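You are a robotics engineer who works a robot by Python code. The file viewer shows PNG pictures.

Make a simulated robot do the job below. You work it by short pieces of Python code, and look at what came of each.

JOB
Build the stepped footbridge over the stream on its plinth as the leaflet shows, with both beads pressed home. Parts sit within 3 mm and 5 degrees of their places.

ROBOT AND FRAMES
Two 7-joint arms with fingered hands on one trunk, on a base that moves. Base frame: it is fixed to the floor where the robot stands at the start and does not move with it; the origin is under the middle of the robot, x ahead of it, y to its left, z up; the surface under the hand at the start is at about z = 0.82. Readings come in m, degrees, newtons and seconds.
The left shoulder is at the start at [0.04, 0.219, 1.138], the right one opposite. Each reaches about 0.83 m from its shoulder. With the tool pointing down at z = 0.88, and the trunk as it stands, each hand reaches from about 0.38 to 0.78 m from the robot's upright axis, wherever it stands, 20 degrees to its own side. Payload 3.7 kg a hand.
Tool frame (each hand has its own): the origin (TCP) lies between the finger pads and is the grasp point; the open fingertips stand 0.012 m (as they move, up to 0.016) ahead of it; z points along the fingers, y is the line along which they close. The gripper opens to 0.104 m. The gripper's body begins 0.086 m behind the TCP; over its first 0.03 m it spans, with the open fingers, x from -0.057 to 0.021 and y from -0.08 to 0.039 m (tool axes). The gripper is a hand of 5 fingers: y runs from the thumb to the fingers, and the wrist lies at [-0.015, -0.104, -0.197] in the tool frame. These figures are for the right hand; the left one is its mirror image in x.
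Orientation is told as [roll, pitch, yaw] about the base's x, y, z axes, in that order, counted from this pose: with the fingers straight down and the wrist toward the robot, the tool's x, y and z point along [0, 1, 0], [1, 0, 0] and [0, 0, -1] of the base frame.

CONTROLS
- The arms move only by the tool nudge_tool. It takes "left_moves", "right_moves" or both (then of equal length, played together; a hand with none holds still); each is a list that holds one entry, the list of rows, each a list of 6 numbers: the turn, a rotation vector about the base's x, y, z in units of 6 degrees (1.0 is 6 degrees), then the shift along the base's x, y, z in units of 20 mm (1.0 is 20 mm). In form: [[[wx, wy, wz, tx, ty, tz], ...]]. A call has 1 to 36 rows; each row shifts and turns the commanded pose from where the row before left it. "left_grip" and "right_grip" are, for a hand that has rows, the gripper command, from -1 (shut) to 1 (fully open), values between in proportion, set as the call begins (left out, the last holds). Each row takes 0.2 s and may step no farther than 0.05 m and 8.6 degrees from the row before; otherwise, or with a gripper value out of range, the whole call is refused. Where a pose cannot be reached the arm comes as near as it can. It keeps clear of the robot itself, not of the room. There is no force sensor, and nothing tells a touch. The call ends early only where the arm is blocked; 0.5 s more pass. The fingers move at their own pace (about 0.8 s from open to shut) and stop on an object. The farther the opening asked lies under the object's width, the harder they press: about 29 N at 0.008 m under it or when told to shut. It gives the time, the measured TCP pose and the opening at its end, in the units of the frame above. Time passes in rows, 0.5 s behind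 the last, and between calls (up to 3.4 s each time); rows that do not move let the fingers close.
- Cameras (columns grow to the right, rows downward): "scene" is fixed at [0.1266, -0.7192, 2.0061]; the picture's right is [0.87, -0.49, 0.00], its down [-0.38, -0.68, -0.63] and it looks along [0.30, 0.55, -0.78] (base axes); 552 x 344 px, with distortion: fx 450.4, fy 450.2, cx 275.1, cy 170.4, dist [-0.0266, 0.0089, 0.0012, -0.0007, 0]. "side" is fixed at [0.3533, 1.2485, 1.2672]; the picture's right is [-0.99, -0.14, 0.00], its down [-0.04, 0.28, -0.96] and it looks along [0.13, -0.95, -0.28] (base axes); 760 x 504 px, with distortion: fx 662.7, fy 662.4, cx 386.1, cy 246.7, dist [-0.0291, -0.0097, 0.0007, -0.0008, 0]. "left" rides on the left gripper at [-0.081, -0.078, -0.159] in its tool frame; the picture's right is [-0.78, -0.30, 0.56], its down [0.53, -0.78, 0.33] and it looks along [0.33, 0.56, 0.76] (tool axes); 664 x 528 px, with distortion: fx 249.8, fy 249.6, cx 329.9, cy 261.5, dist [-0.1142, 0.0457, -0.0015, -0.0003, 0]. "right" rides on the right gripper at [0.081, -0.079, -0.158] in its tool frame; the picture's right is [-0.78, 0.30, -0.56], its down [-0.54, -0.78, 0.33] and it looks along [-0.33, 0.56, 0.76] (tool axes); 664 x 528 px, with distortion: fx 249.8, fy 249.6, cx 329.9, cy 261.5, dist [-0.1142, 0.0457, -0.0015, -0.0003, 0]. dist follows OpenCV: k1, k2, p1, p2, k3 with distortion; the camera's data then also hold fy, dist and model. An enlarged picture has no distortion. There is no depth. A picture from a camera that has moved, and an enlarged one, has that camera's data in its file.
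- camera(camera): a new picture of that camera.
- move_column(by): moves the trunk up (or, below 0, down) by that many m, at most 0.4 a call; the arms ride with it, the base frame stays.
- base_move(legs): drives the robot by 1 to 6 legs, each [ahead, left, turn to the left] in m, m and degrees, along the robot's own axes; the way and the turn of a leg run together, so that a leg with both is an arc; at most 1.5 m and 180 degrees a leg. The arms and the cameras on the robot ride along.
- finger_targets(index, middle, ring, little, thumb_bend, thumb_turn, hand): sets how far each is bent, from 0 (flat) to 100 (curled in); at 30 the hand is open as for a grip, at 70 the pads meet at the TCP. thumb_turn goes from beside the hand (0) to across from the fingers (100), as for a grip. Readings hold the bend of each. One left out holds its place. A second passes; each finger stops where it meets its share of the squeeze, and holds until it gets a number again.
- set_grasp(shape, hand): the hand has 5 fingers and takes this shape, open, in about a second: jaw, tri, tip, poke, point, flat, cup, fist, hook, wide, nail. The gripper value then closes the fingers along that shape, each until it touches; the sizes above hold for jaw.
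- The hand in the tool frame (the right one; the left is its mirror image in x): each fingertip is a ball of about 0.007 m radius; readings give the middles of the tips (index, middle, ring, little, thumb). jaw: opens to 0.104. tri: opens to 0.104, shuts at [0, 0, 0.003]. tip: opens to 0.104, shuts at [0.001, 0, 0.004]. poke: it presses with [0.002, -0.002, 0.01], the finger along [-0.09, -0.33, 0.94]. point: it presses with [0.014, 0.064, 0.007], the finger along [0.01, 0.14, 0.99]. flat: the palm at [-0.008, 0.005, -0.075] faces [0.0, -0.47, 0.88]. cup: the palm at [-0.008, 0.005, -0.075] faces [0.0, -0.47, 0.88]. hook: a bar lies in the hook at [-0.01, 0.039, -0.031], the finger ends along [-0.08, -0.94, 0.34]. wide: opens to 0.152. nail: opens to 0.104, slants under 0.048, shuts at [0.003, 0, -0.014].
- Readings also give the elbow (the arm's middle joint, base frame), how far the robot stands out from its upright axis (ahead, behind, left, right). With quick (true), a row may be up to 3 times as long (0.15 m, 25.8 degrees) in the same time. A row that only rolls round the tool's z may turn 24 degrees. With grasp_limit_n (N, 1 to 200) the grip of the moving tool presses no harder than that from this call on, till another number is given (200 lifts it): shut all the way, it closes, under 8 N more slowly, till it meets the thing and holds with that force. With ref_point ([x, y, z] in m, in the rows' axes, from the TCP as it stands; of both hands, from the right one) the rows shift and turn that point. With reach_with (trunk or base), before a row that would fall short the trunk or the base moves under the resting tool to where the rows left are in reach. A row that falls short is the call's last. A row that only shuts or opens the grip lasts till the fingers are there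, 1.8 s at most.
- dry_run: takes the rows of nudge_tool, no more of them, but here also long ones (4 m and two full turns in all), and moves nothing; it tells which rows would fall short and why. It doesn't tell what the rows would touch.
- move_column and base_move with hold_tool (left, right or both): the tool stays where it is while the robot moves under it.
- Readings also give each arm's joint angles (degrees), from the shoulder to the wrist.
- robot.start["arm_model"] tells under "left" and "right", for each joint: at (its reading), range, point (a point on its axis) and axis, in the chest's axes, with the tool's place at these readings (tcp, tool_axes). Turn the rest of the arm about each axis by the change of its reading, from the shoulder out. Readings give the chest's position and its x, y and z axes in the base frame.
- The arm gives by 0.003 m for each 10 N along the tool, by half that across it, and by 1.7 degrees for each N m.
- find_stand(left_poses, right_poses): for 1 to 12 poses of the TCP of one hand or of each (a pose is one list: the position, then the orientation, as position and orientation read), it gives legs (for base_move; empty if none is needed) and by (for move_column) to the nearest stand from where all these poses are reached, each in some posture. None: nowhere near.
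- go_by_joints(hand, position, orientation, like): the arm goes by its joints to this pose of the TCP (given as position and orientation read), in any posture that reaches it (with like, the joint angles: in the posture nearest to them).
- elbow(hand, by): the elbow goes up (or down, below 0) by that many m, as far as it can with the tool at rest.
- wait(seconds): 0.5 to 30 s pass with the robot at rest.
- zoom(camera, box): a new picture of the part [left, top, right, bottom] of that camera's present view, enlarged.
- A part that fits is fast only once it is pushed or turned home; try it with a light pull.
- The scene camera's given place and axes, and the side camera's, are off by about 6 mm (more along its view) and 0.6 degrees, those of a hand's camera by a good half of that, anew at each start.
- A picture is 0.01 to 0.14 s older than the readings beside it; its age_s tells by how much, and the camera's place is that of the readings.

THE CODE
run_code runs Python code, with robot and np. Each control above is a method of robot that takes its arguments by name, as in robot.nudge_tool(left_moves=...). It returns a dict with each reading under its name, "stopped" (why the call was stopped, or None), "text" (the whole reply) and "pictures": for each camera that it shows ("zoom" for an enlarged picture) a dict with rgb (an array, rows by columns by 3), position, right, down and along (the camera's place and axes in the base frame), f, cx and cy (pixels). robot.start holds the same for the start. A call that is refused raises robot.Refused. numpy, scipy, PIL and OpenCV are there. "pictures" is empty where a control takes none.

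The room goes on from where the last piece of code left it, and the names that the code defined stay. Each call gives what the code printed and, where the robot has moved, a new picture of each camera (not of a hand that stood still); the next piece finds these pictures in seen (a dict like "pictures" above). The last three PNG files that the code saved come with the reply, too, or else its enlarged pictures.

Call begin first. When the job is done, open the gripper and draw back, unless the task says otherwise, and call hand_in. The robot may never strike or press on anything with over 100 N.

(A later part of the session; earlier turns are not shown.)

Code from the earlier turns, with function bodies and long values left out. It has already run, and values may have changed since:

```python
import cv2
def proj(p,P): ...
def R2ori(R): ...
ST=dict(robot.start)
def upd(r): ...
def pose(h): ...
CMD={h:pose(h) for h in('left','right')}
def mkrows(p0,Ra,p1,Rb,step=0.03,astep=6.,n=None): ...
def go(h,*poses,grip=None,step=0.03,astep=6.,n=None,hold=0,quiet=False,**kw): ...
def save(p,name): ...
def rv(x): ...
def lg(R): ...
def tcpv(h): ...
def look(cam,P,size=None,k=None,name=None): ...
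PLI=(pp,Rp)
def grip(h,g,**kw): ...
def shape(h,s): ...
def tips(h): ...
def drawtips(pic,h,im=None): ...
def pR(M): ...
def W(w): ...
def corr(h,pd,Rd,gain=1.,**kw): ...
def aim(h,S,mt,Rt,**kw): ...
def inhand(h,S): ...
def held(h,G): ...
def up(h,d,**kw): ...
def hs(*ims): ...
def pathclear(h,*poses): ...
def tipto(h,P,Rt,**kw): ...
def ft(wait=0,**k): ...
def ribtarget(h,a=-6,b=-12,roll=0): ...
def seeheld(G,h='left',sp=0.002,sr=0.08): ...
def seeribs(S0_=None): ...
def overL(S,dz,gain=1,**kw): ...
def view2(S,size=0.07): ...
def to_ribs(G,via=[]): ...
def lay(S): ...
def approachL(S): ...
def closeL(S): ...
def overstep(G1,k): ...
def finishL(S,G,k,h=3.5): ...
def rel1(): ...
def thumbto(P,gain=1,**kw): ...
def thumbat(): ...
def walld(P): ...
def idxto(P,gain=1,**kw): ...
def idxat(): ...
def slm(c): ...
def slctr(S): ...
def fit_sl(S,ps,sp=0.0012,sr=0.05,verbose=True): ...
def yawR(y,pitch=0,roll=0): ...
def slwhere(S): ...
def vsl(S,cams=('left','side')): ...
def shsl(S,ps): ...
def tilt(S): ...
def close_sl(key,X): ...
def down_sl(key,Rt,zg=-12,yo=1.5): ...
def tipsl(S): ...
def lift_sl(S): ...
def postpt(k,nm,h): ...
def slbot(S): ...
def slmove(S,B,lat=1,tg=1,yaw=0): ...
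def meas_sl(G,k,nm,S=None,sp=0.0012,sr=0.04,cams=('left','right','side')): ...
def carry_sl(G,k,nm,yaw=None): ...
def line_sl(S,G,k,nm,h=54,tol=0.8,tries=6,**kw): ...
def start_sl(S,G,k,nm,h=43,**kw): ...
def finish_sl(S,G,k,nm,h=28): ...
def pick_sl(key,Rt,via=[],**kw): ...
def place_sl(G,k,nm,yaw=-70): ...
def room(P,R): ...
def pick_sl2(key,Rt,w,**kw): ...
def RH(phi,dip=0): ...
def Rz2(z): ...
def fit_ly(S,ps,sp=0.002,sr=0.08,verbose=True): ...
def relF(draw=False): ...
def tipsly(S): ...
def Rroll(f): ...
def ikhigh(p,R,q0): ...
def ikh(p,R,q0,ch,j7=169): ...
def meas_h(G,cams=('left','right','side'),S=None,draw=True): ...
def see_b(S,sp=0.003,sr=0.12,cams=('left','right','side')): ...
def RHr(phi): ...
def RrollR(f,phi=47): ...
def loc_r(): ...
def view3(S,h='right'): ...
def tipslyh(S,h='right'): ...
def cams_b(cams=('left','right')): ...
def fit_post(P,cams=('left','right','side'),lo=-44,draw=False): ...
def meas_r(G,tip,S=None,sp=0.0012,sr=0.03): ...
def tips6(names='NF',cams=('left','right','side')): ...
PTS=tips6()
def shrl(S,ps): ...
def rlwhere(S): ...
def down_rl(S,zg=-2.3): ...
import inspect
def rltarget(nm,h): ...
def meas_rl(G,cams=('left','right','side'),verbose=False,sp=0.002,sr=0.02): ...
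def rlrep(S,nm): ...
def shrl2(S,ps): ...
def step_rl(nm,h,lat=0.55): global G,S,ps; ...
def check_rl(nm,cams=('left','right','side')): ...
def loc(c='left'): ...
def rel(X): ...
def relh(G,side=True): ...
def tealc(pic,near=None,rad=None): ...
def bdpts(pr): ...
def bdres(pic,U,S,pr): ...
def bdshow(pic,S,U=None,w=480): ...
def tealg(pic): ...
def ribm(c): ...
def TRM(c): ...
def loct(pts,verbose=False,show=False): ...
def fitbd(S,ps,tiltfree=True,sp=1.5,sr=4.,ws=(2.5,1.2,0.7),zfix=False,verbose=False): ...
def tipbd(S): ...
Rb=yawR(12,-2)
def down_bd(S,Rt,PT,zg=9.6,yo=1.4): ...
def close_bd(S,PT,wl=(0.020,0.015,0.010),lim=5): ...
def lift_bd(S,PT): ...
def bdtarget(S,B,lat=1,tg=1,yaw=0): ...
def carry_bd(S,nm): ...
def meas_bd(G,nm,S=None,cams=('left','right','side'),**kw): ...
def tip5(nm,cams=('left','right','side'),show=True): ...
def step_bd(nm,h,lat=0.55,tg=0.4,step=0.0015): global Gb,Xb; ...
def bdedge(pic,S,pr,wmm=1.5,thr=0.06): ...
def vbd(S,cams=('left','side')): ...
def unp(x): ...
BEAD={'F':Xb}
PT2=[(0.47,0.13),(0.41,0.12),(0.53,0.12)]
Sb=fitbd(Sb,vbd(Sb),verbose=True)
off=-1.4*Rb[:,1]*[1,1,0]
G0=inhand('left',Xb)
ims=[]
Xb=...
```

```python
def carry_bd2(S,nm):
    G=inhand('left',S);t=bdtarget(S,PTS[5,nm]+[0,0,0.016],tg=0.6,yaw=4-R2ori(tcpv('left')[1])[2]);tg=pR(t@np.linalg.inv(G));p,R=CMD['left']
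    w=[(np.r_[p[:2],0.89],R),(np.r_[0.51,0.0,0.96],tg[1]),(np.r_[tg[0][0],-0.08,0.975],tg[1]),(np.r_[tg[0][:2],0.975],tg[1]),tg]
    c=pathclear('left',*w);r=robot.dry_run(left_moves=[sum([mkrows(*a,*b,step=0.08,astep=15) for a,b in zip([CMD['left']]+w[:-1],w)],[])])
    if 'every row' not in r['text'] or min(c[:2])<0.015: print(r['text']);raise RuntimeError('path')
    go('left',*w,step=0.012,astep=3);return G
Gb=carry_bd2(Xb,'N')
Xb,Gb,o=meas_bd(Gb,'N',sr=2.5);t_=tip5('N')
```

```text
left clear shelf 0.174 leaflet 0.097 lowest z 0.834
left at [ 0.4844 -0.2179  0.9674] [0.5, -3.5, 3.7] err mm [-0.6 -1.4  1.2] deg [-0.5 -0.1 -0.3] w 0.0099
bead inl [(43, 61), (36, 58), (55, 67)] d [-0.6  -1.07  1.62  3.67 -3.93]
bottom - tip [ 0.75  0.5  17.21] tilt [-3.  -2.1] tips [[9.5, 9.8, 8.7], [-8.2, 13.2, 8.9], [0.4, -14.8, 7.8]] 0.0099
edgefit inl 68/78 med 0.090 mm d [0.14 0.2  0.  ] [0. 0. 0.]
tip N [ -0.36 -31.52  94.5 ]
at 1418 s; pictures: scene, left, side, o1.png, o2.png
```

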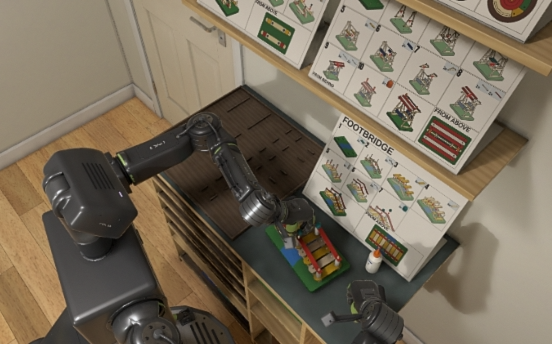

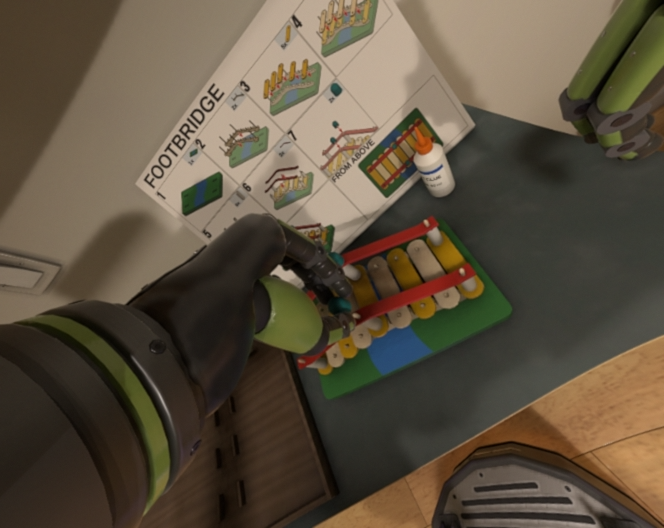

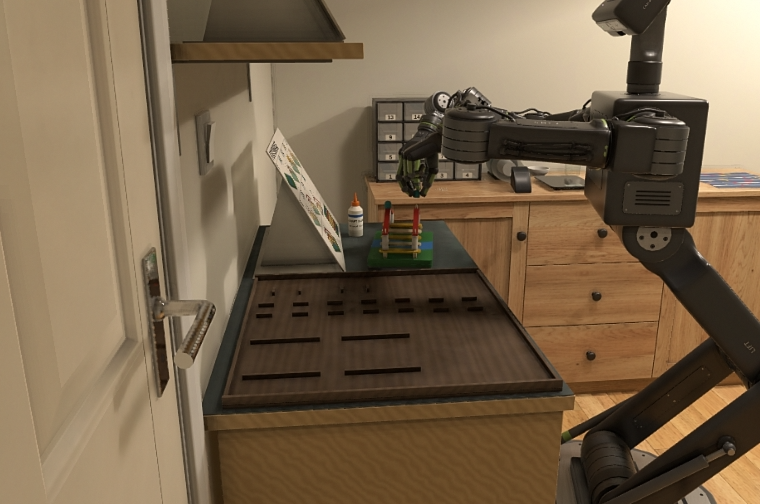

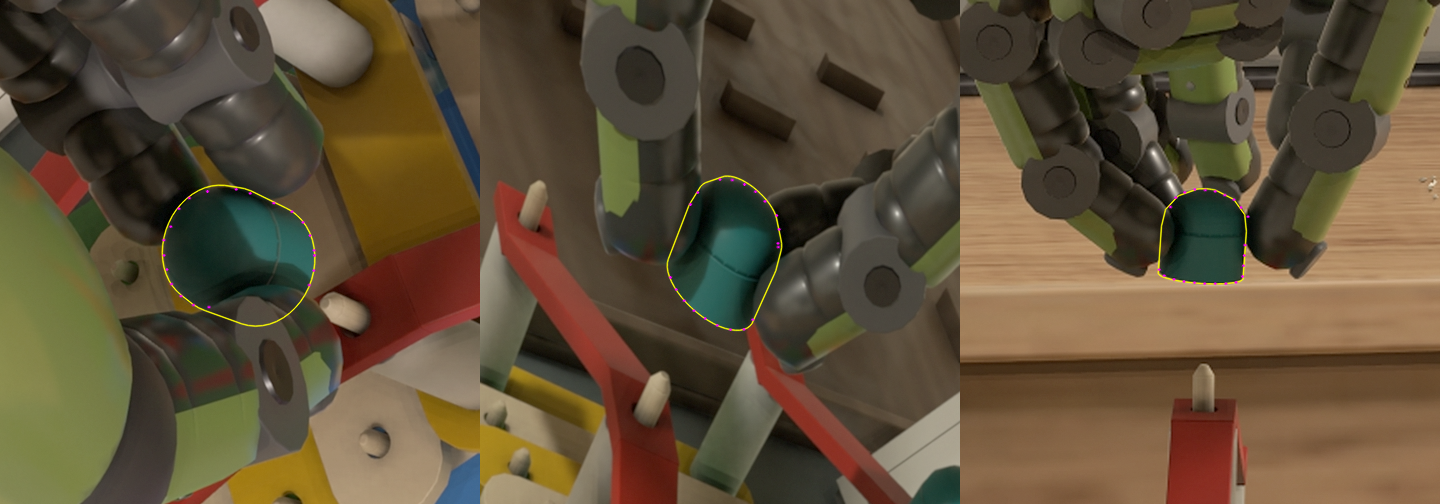

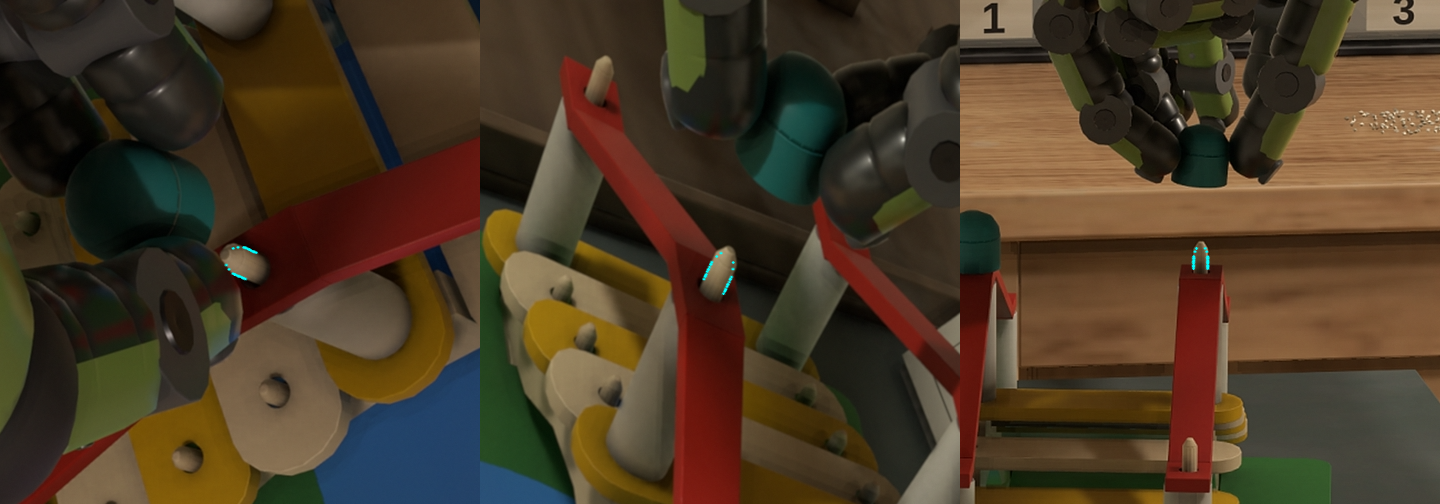

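```python
PTS[5,'N']=t_
o=step_bd('N',6,lat=0.7,tg=0.7,step=0.004)
for i in range(5):
    o=step_bd('N',2.0,tg=0.4)
    if np.hypot(*o[:2])<0.6 and o[2]<3: break
if np.hypot(*o[:2])<0.7: o=step_bd('N',-2.0,lat=0.5,tg=0.2,step=0.001)
```

```text
bead inl [(41, 59), (30, 57), (66, 68)] d [ 0.03  0.02  0.07 -0.87 -0.34]
bottom - tip [ 0.25 -0.12  5.38] tilt [-1.2  0.2] tips [[9.2, 10.1, 8.5], [-8.5, 13.5, 8.1], [0.1, -14.5, 8.3]] 0.0099
   in hand (array([ 0.1, -0.1,  0.1]), array([-0.8, -0.5,  0. ]))
bead inl [(46, 60), (32, 56), (57, 66)] d [-0.07 -0.11  0.06  0.28 -0.28]
bottom - tip [ 0.92 -0.05  2.68] tilt [-1.2 -0.4] tips [[9.2, 10.2, 8.3], [-8.5, 13.6, 8.0], [0.0, -14.4, 8.4]] 0.0099
   in hand (array([-0. , -0.1,  0.1]), array([ 0.3, -0.2, -0. ]))
bead inl [(47, 62), (32, 56), (62, 65)] d [-0.    0.03 -0.05 -0.07 -0.42]
bottom - tip [0.32 0.86 1.62] tilt [-1.2  0. ] tips [[9.1, 10.2, 8.4], [-8.6, 13.6, 7.9], [0.0, -14.4, 8.5]] 0.0099
   in hand (array([ 0.1,  0. , -0.1]), array([-0. , -0.4,  0. ]))
bead inl [(50, 61), (28, 64), (62, 68)] d [-0.    0.08 -0.09 -0.62  0.23]
bottom - tip [-0.61  0.56  1.32] tilt [-0.4  0.5] tips [[9.1, 10.3, 8.3], [-8.6, 13.7, 7.9], [0.0, -14.3, 8.7]] 0.0099
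   in hand (array([-0. , -0. , -0.1]), array([-0.7,  0.1,  0. ]))
bead inl [(38, 63), (29, 62), (62, 67)] d [ 0.1  -0.1   0.1   0.21 -0.08]
bottom - tip [-0.02  0.13  1.97] tilt [-0.3  0.6] tips [[9.0, 10.2, 8.2], [-8.7, 13.6, 7.7], [-0.1, -14.4, 8.7]] 0.0099
   in hand (array([ 0.1, -0.1,  0.1]), array([ 0.2, -0. , -0. ]))
bead inl [(39, 57), (24, 60), (61, 72)] d [-0.11 -0.04  0.16 -0.24 -0.28]
bottom - tip [-0.11 -0.56 -1.05] tilt [-0.4  0.4] tips [[9.0, 10.3, 7.9], [-8.7, 13.7, 7.6], [-0.1, -14.3, 8.6]] 0.0099
   in hand (array([-0.1, -0.1,  0.2]), array([-0.2, -0.3, -0. ]))
at 1423 s; pictures: scene, left, side, o1.png
```

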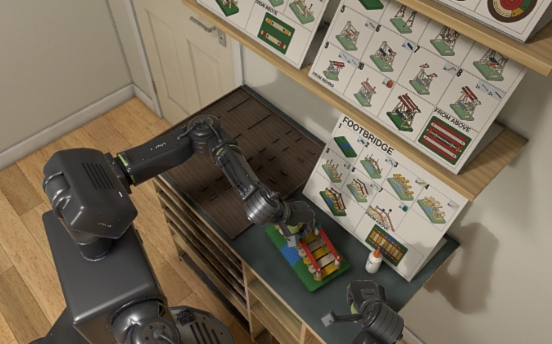

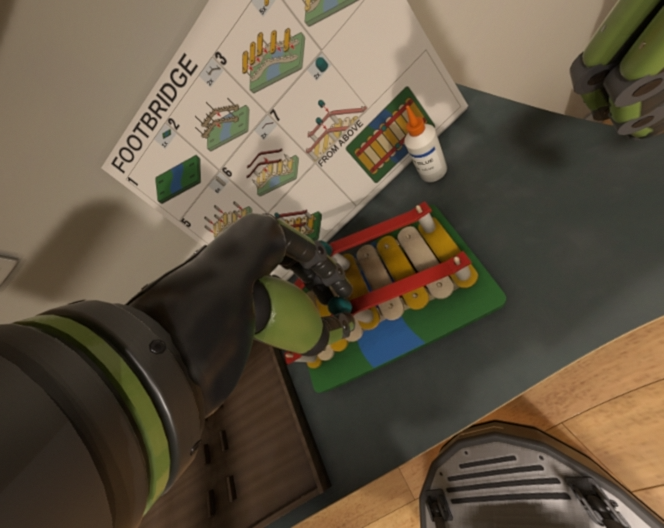

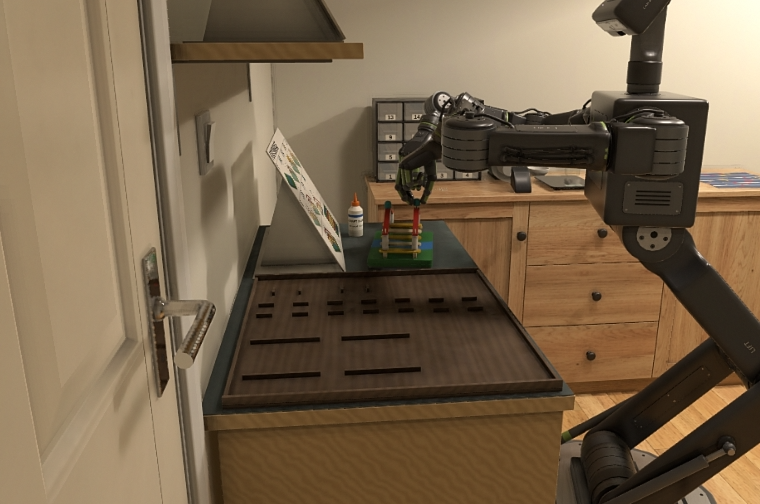

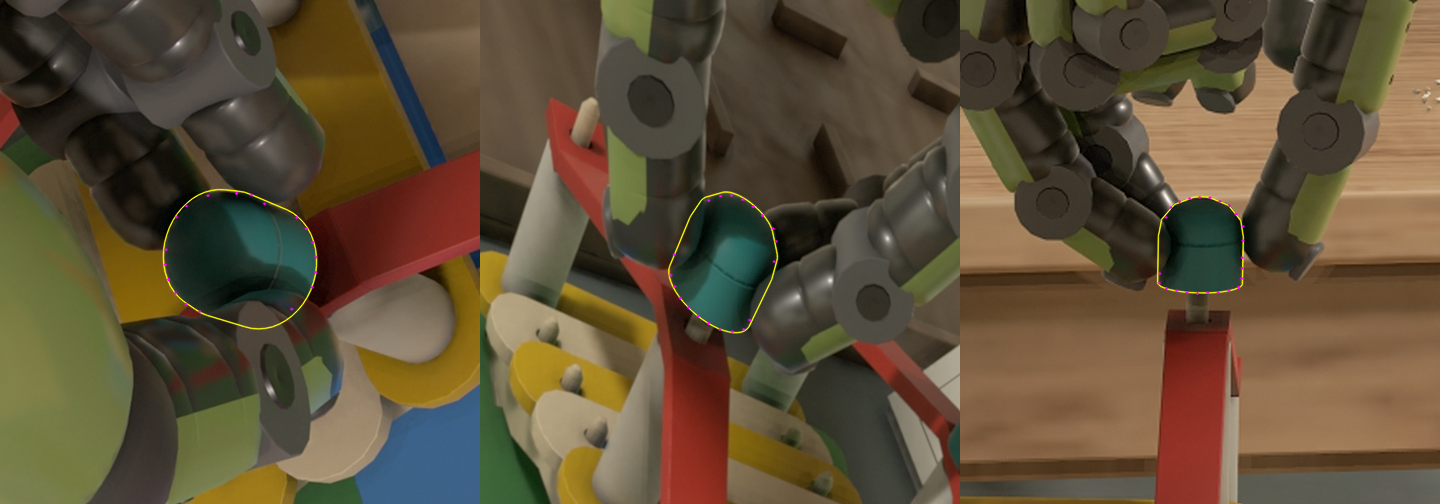

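```python
o=step_bd('N',-4.2,lat=0.5,tg=0,step=0.001)
if o[2]<-2.5 and np.abs(tilt(Xb)).max()<6: o=step_bd('N',-7.6,lat=0.4,tg=0,step=0.001)
if o[2]<-6:
    grip('left',W(0.021));grip('left',W(0.030));upd(robot.wait(seconds=0.6))
    up('left',0.028,step=0.007,quiet=True)
    Xb,_,o=meas_bd(None,'N',S=(np.r_[PTS[5,'N'][:2],PTS[5,'N'][2]-0.008],np.eye(3)),sr=3);BEAD['N']=Xb
```

```text
bead inl [(51, 57), (30, 63), (63, 71)] d [ 0.19 -0.11 -0.42 -3.1  -1.16]
bottom - tip [-0.1   0.28 -4.3 ] tilt [-1.5  3.4] tips [[8.5, 10.0, 8.3], [-9.2, 13.4, 8.0], [-0.6, -14.6, 9.0]] 0.0096
   in hand (array([ 0.4, -0.5, -0.4]), array([-2.9, -1.6,  0. ]))
bead inl [(50, 56), (35, 60), (53, 57)] d [ 0.08  0.34 -0.23  3.9   0.45]
bottom - tip [ 0.35 -0.07 -7.68] tilt [-1.1 -0.6] tips [[9.3, 9.9, 8.6], [-8.4, 13.3, 8.2], [0.2, -14.7, 9.2]] 0.0096
   in hand (array([-0.1,  0.9, -0.2]), array([ 3.8,  1. , -0.1]))
bead inl [(61, 89), (41, 90), (89, 90)] d [-0.04 -0.37 -0.1  -0.42  0.56]
bottom - tip [ 0.42 -0.14 -8.1 ] tilt [0.6 0.4] tips [[10.0, 20.6, 36.5], [-7.6, 21.0, 36.9], [-0.3, -24.4, 36.9]] 0.0271
at 1429 s; pictures: scene, left, side, o1.png
```

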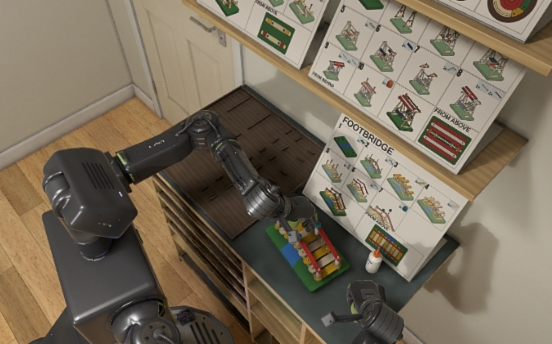

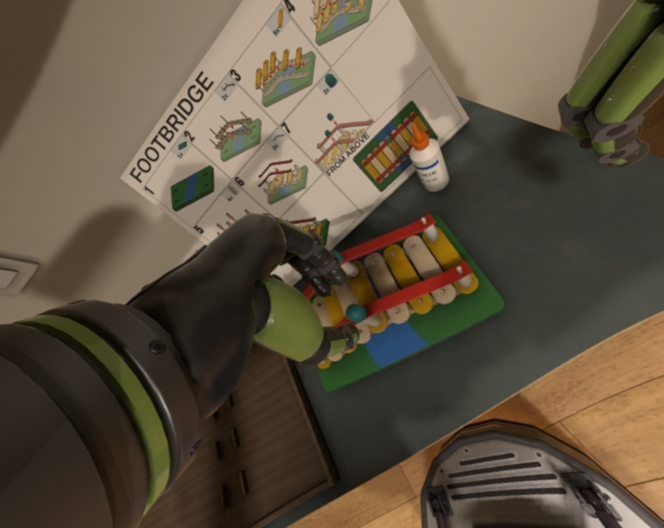

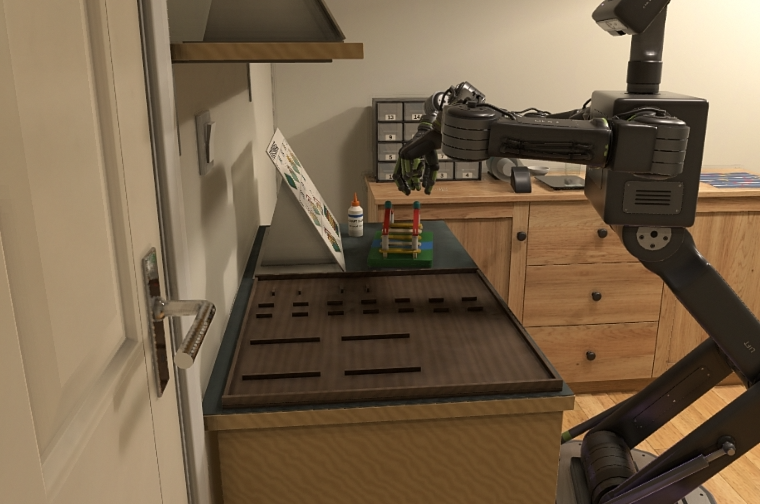

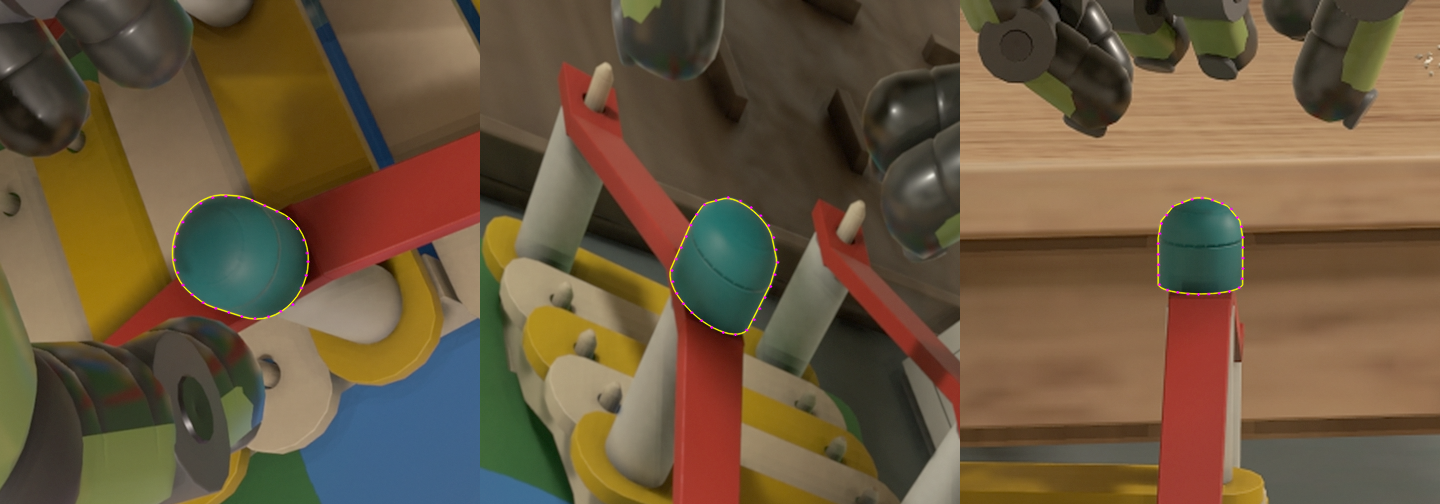

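```python
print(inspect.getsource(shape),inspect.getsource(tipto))
CMD['left']=pose('left')
go('left',(np.r_[0.486,-0.215,1.0],yawR(4)),step=0.012,quiet=True)
shape('left','poke');upd(robot.wait(seconds=0.5))
print(ST['left_bend'],ST['left_gripper_width'],(tips('left')*1000).round(1).tolist())
loc();p_,R_=tcpv('left');t=p_+R_@tips('left')[0]
ps=[look('side',t+[0,0,0.015],k=7),look('right',t,0.04),look('left',t,0.03)]
save(hs(*[drawtips(q,'left',np.clip(255*(q['rgb']/255.)**0.7,0,255).astype(np.uint8))[:504,(q['rgb'].shape[1]-640)//2:][:,:640] for q in ps]),'o1.png')
```

```text
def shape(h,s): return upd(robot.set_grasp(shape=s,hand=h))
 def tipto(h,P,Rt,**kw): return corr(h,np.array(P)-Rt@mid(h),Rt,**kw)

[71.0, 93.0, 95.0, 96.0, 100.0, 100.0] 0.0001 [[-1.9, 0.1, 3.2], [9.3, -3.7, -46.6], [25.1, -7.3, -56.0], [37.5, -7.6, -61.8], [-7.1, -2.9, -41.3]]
at 1432 s; pictures: scene, left, side, o1.png
```

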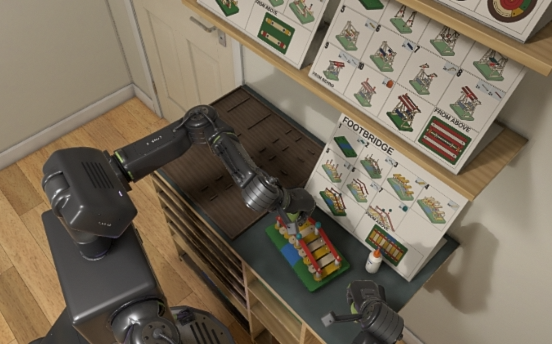

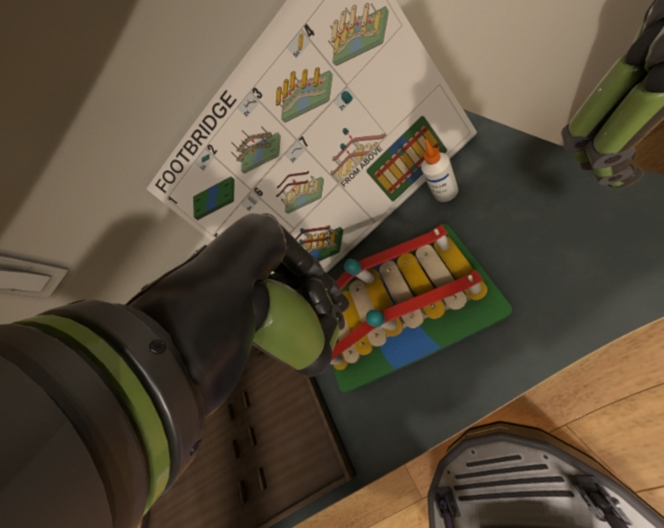

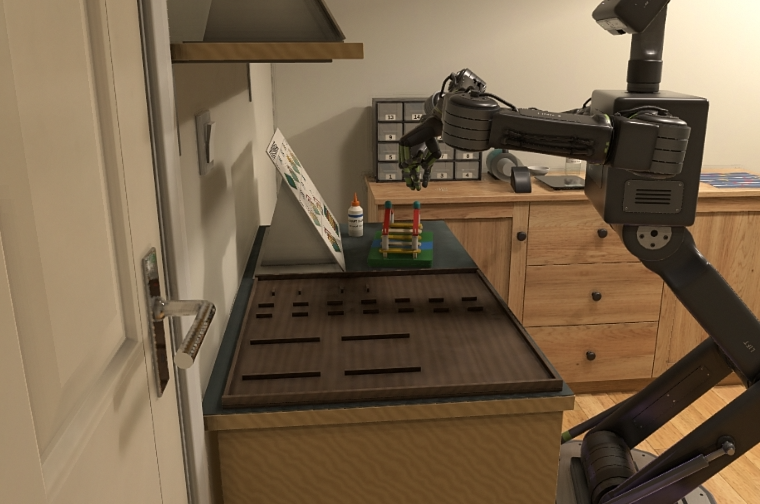

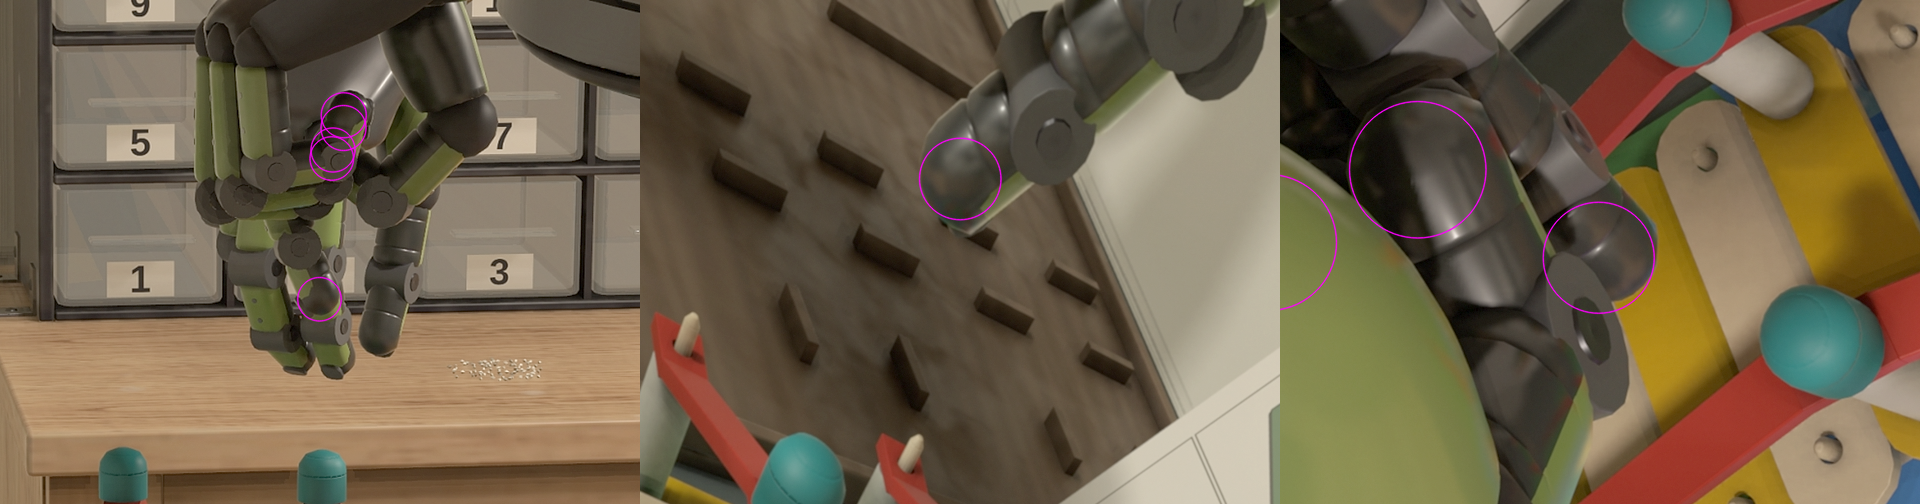

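```python
Ry=yawR(4);d=Ry@np.array([0.07,-0.37,0.926]);d/=np.linalg.norm(d);ax=np.cross(d,[0,0,-1]);Rp=rv(ax/np.linalg.norm(ax)*np.arccos(-d[2]))@Ry;print(R2ori(Rp))
def btop(nm): return BEAD[nm][0]+[0,0,0.0164]
def ftip(): p_,R_=tcpv('left');return p_+R_@tips('left')[0]
def poke_to(P,gain=1.,**kw): return corr('left',P-Rp@tips('left')[0],Rp,gain,**kw)
tgp=lambda nm,h:(btop(nm)+[0,0,0.007+h/1000]-Rp@tips('left')[0],Rp)
w=[tgp('N',30),tgp('N',-8),tgp('N',30),tgp('F',30),tgp('F',-8)]
pathclear('left',*w);r=robot.dry_run(left_moves=[sum([mkrows(*a,*b,step=0.08,astep=15) for a,b in zip([CMD['left']]+w[:-1],w)],[])]);print(r['text'][:300])
def showp(nm):
    t=ftip();c=(t+btop(nm))/2;ps=[look('side',c,k=12),look('right',c,0.022),look('left',c,0.022)]
    save(hs(*[drawtips(q,'left',np.clip(255*(q['rgb']/255.)**0.7,0,255).astype(np.uint8))[:504,(q['rgb'].shape[1]-600)//2:][:,:600] for q in ps]),'o2.png')
    print('ball - bead top (plinth axes)',(PLI[1].T@(t-btop(nm))*1000).round(1),'tip in tool',(tips('left')[0]*1000).round(1),'cmd-actual',((CMD['left'][0]-tcpv('left')[0])*1000).round(1))
if 'every row' in r['text']:
    go('left',tgp('N',30),step=0.01,astep=3,quiet=True);loc()
    poke_to(btop('N')+[0,0,0.013],step=0.005,quiet=True);loc();loc('right');showp('N');print(ST['left_joint angles'])
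```

```text
[ -4.323  -21.7239   4.8299]
left clear shelf 0.189 leaflet 0.138 lowest z 0.932
every row is in reach
left fingertips at the last pose, as now bent (base frame): [[0.552, -0.208, 0.943], [0.528, -0.195, 0.986], [0.522, -0.179, 0.991], [0.517, -0.167, 0.997], [0.532, -0.211, 0.982]]
ball - bead top (plinth axes) [-0.7 -0.1 11.3] tip in tool [-1.9 -0.2  2.8] cmd-actual [-1.9 -3.4  3.3]
[93.4, 7.2, -94.6, 112.3, 34.4, -101.1, 107.3]
at 1436 s; pictures: scene, left, side, o2.png
```

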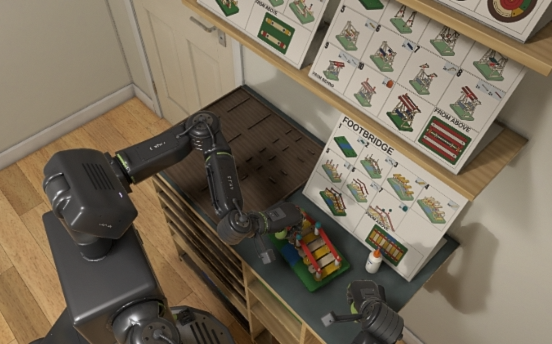

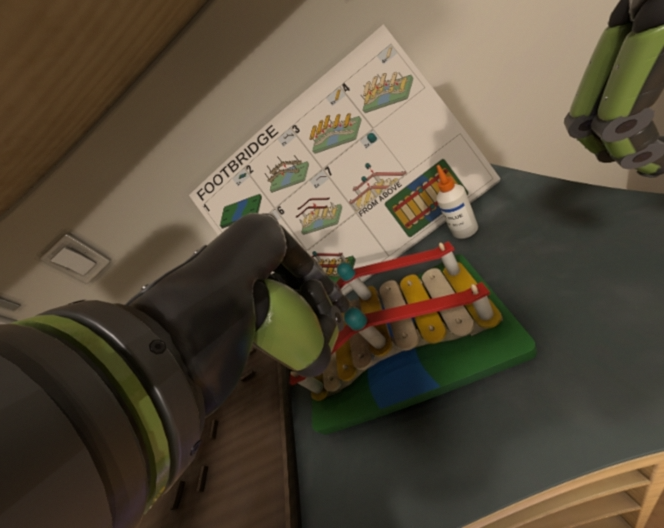

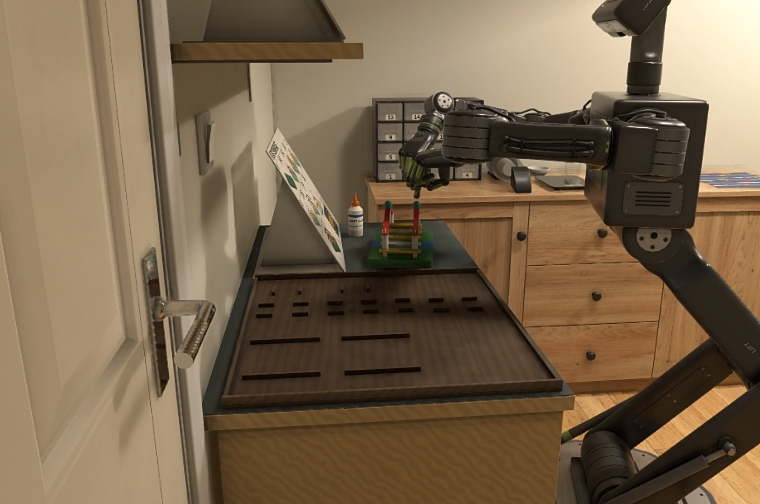

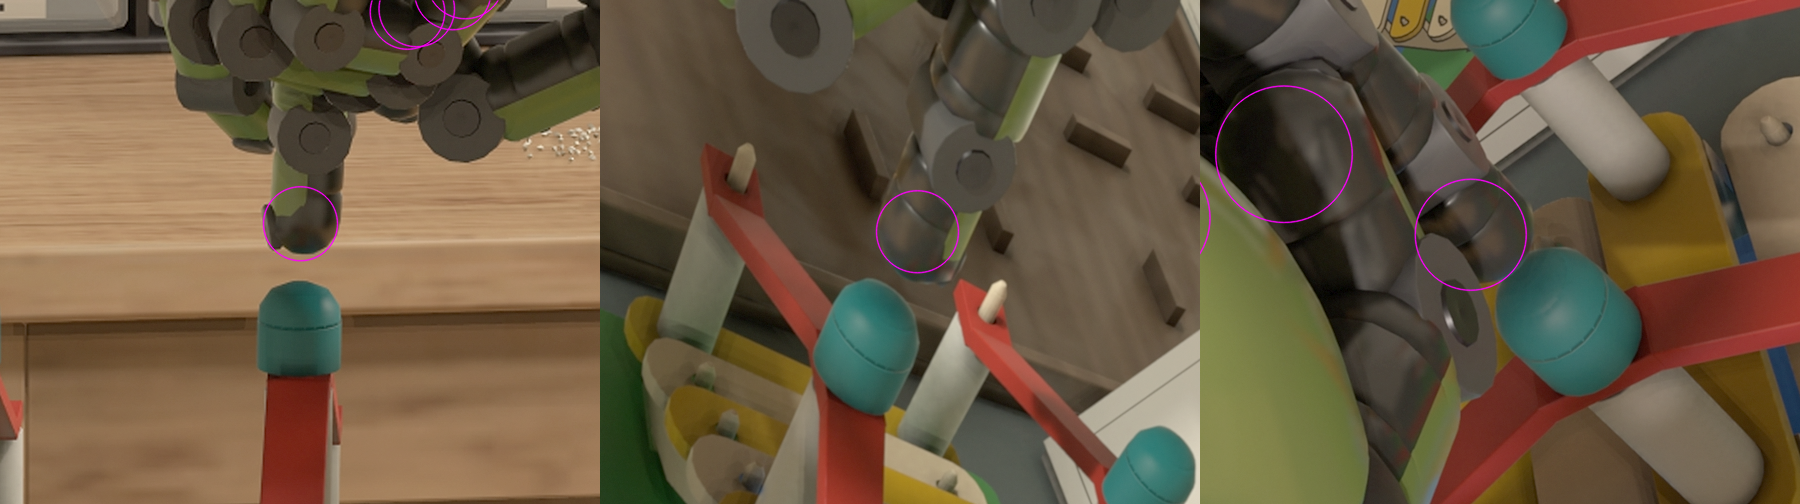

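```python
t=ftip();c=t-[0,0,0.003];ps=[look('side',c,k=18),look('right',c,k=12),look('left',c,k=12)];ims=[]
for q in ps:
    im=np.clip(255*(q['rgb']/255.)**0.55,0,255).astype(np.uint8)
    u=proj(q,t);cv2.circle(im,(int(u[0]*4),int(u[1]*4)),int(4*0.0065*q['f']/np.linalg.norm(t-q['position'])),(255,0,255),1,cv2.LINE_AA,2)
    a,b=proj(q,btop('N')-[0,0,0.016]),proj(q,btop('N')+[0,0,0.04]);cv2.line(im,tuple(a.astype(int)),tuple(b.astype(int)),(0,255,255),1,cv2.LINE_AA)
    ims.append(im[:504,(im.shape[1]-640)//2:][:,:640]);print(u,[(proj(q,t+PLI[1]@e*0.001)-u).round(1) for e in np.eye(3)])
save(hs(*ims),'o1.png')
```

```text
[379.5315 231.8873] [array([ 0.2, -1.4]), array([-6.8, -0.1]), array([ 0.1, -6.7])]
[348.8654 232.8969] [array([1.6, 7.7]), array([9.6, 5.1]), array([  4.7, -10.3])]
[306.3429 234.6968] [array([12.2, -6.6]), array([ -1.5, -10.8]), array([-8.2, -8. ])]
at 1436 s; pictures: o1.png
```

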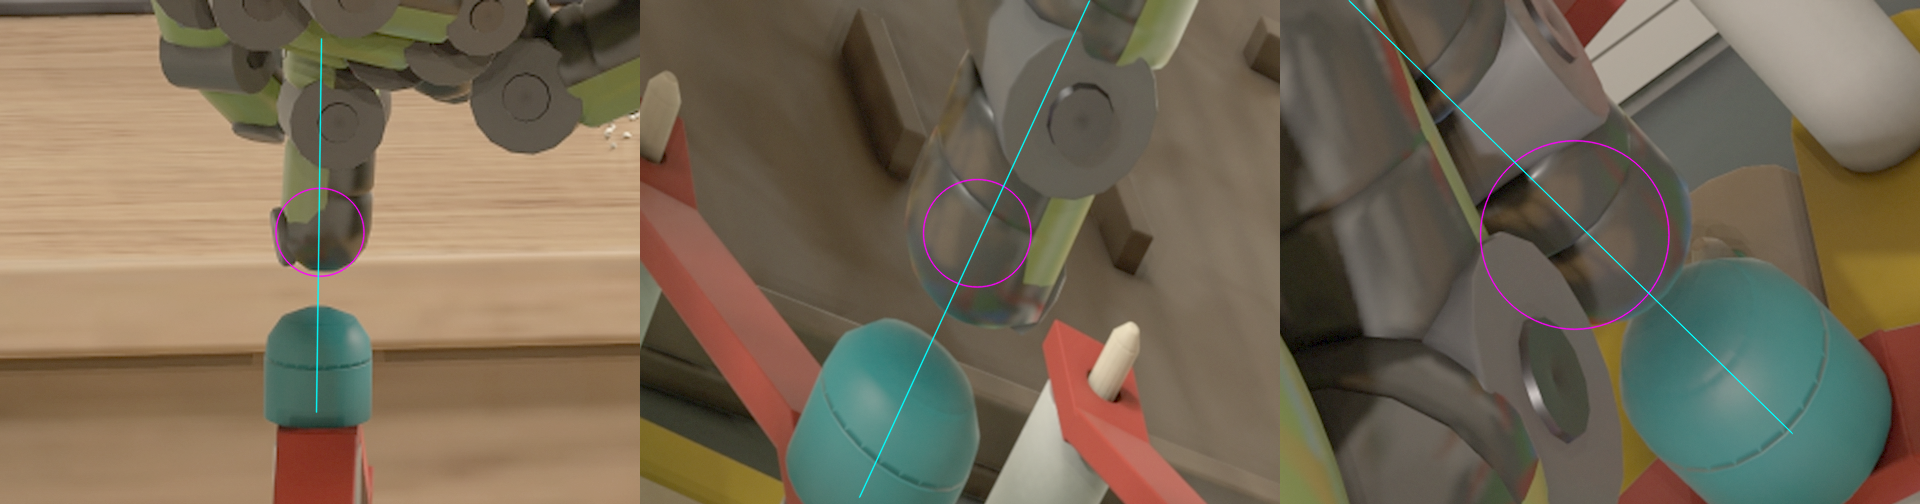

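```python
FO=PLI[1]@np.array([2.0,-0.5,0.3])/1000
def ftip(): p_,R_=tcpv('left');return p_+R_@tips('left')[0]+FO
def poke_h(nm,h,lat=0.6,**kw):
    t=ftip();P=btop(nm)+[0,0,0.007+h/1000];d=P-t;d[:2]*=lat
    up('left',d,quiet=True,**kw);loc()
    o=PLI[1].T@(ftip()-btop(nm))*1000-[0,0,7];print('pad - bead top',o.round(1),'tool tip',(tips('left')[0]*1000).round(1),'cmd-actual',((CMD['left'][0]-tcpv('left')[0])*1000).round(1));return o
def showp(nm):
    t=ftip();c=btop(nm);ps=[look('side',c,k=12),look('right',c,0.022),look('left',c,0.022)];ims=[]
    for q in ps:
        im=np.clip(255*(q['rgb']/255.)**0.65,0,255).astype(np.uint8)
        a,b=proj(q,btop(nm)-[0,0,0.05]),proj(q,btop(nm)+[0,0,0.04]);cv2.line(im,tuple(a.astype(int)),tuple(b.astype(int)),(0,255,255),1,cv2.LINE_AA)
        ims.append(im[:504,(im.shape[1]-600)//2:][:,:600])
    save(hs(*ims),'o2.png')
for i in range(4):
    o=poke_h('N',2.0,step=0.002)
    if np.hypot(*o[:2])<0.7: break
o=poke_h('N',-0.7,lat=0.5,step=0.001)
loc('right');showp('N')
```

```text
pad - bead top [ 1.1 -0.   3.4] tool tip [-1.9 -0.2  2.8] cmd-actual [-2.2 -2.8  1.9]
pad - bead top [0.4 0.5 2.8] tool tip [-1.9 -0.2  2.8] cmd-actual [-2.6 -2.9  1.1]
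pad - bead top [-0.9 -0.6 -2.1] tool tip [-1.9 -0.2  2.8] cmd-actual [-1.7 -3.9  2.6]
at 1438 s; pictures: scene, left, side, o2.png
```

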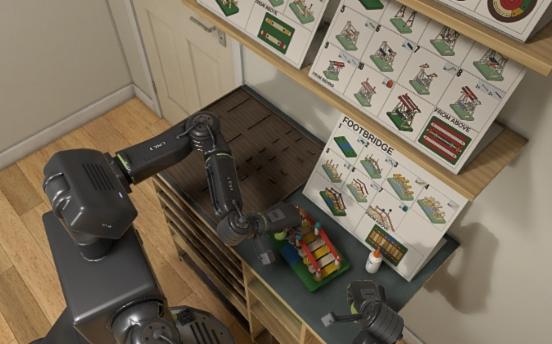

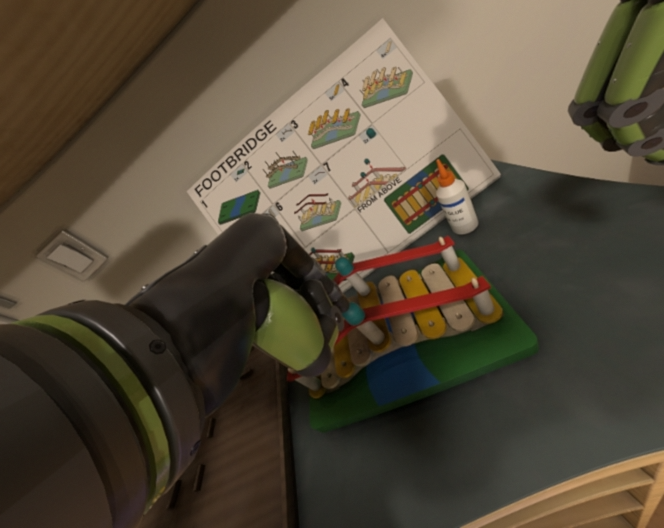

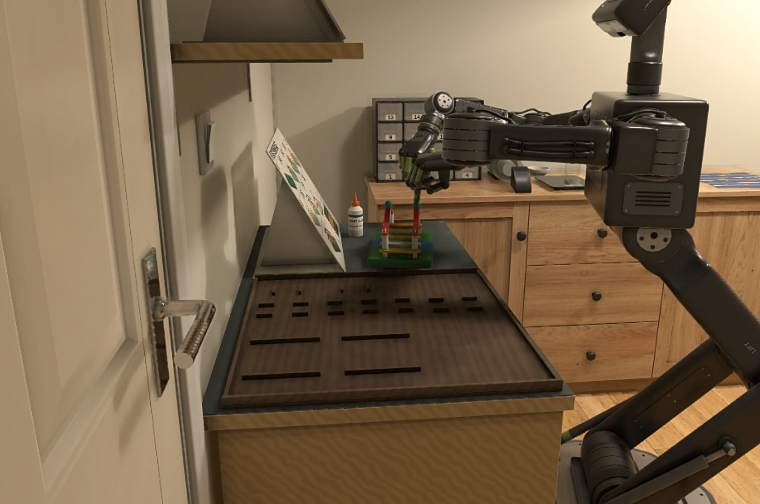

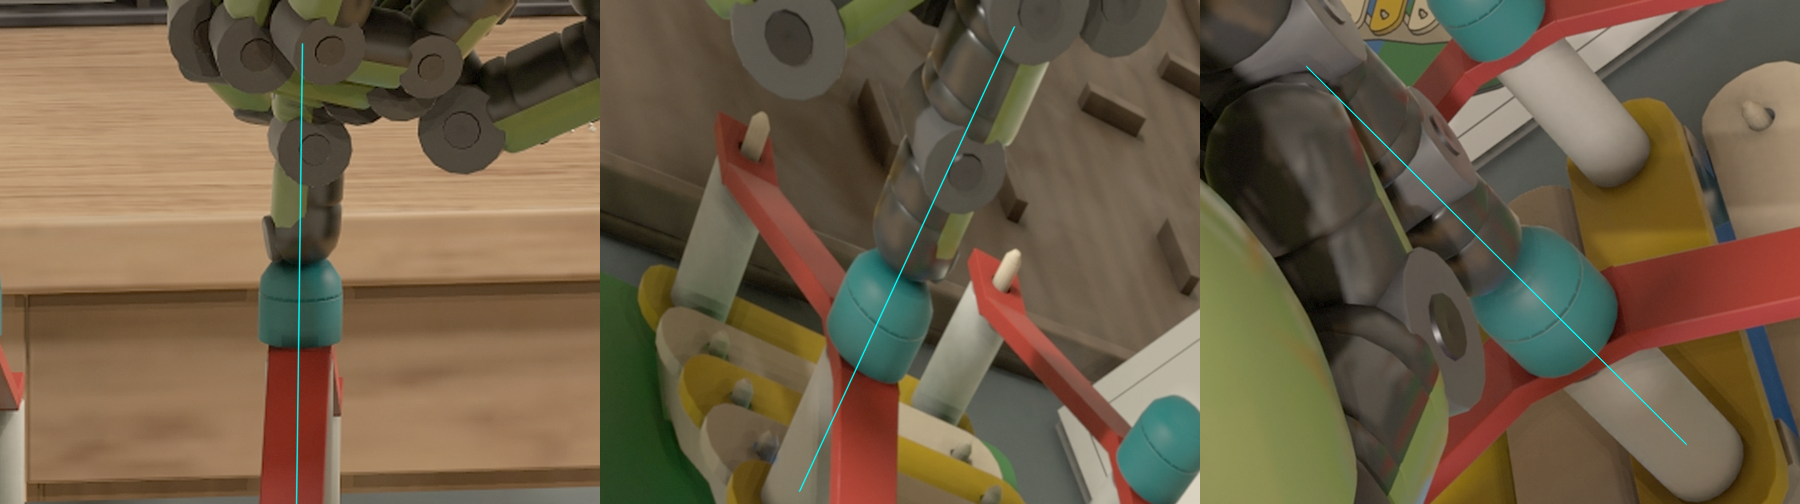

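```python
def press_step(nm,dz,lat=(0,0)):
    up('left',PLI[1]@np.array([lat[0],lat[1],0])/1000-[0,0,dz/1000],step=0.0008,quiet=True);upd(robot.wait(seconds=0.5));loc();loc('right')
    S=fitbd(BEAD[nm],vbd(BEAD[nm],('left','right','side')),ws=(2.0,1.0,0.6),sr=1.5)
    o=PLI[1].T@(ftip()-btop(nm))*1000-[0,0,7];b=PLI[1].T@(S[0]-BEAD[nm][0])*1000;e=(CMD['left'][0]-tcpv('left')[0])*1000
    print('pad',o.round(1),'bead moved',b.round(2),tilt(S),'tool tip',(tips('left')[0]*1000).round(1),'cmd-actual',e.round(1),'rot',np.degrees(lg(tcpv('left')[1]@CMD['left'][1].T)).round(1));return o,b,e
for i in range(2):
    o,b,e=press_step('N',2.5,lat=(0.3,0.3) if i==0 else (0,0))
    if np.hypot(*b[:2])>1.2 or np.hypot(*o[:2])>2.5: break
showp('N')
```

```text
pad [ 0.8  1.5 -1.6] bead moved [-0.09  0.61  0.13] [0.5 0.8] tool tip [-2.7  2.8  2.4] cmd-actual [-0.9 -3.2  1. ] rot [-0.1  0.  -0. ]
pad [ 1.9  1.1 -4. ] bead moved [ 0.19 -1.15  0.53] [-0.7  1.4] tool tip [-3.1 -0.4  1.8] cmd-actual [-3.8 -2.6  0.4] rot [-0.2  0.5  0.1]
at 1442 s; pictures: scene, side, o1.png, o2.png
```

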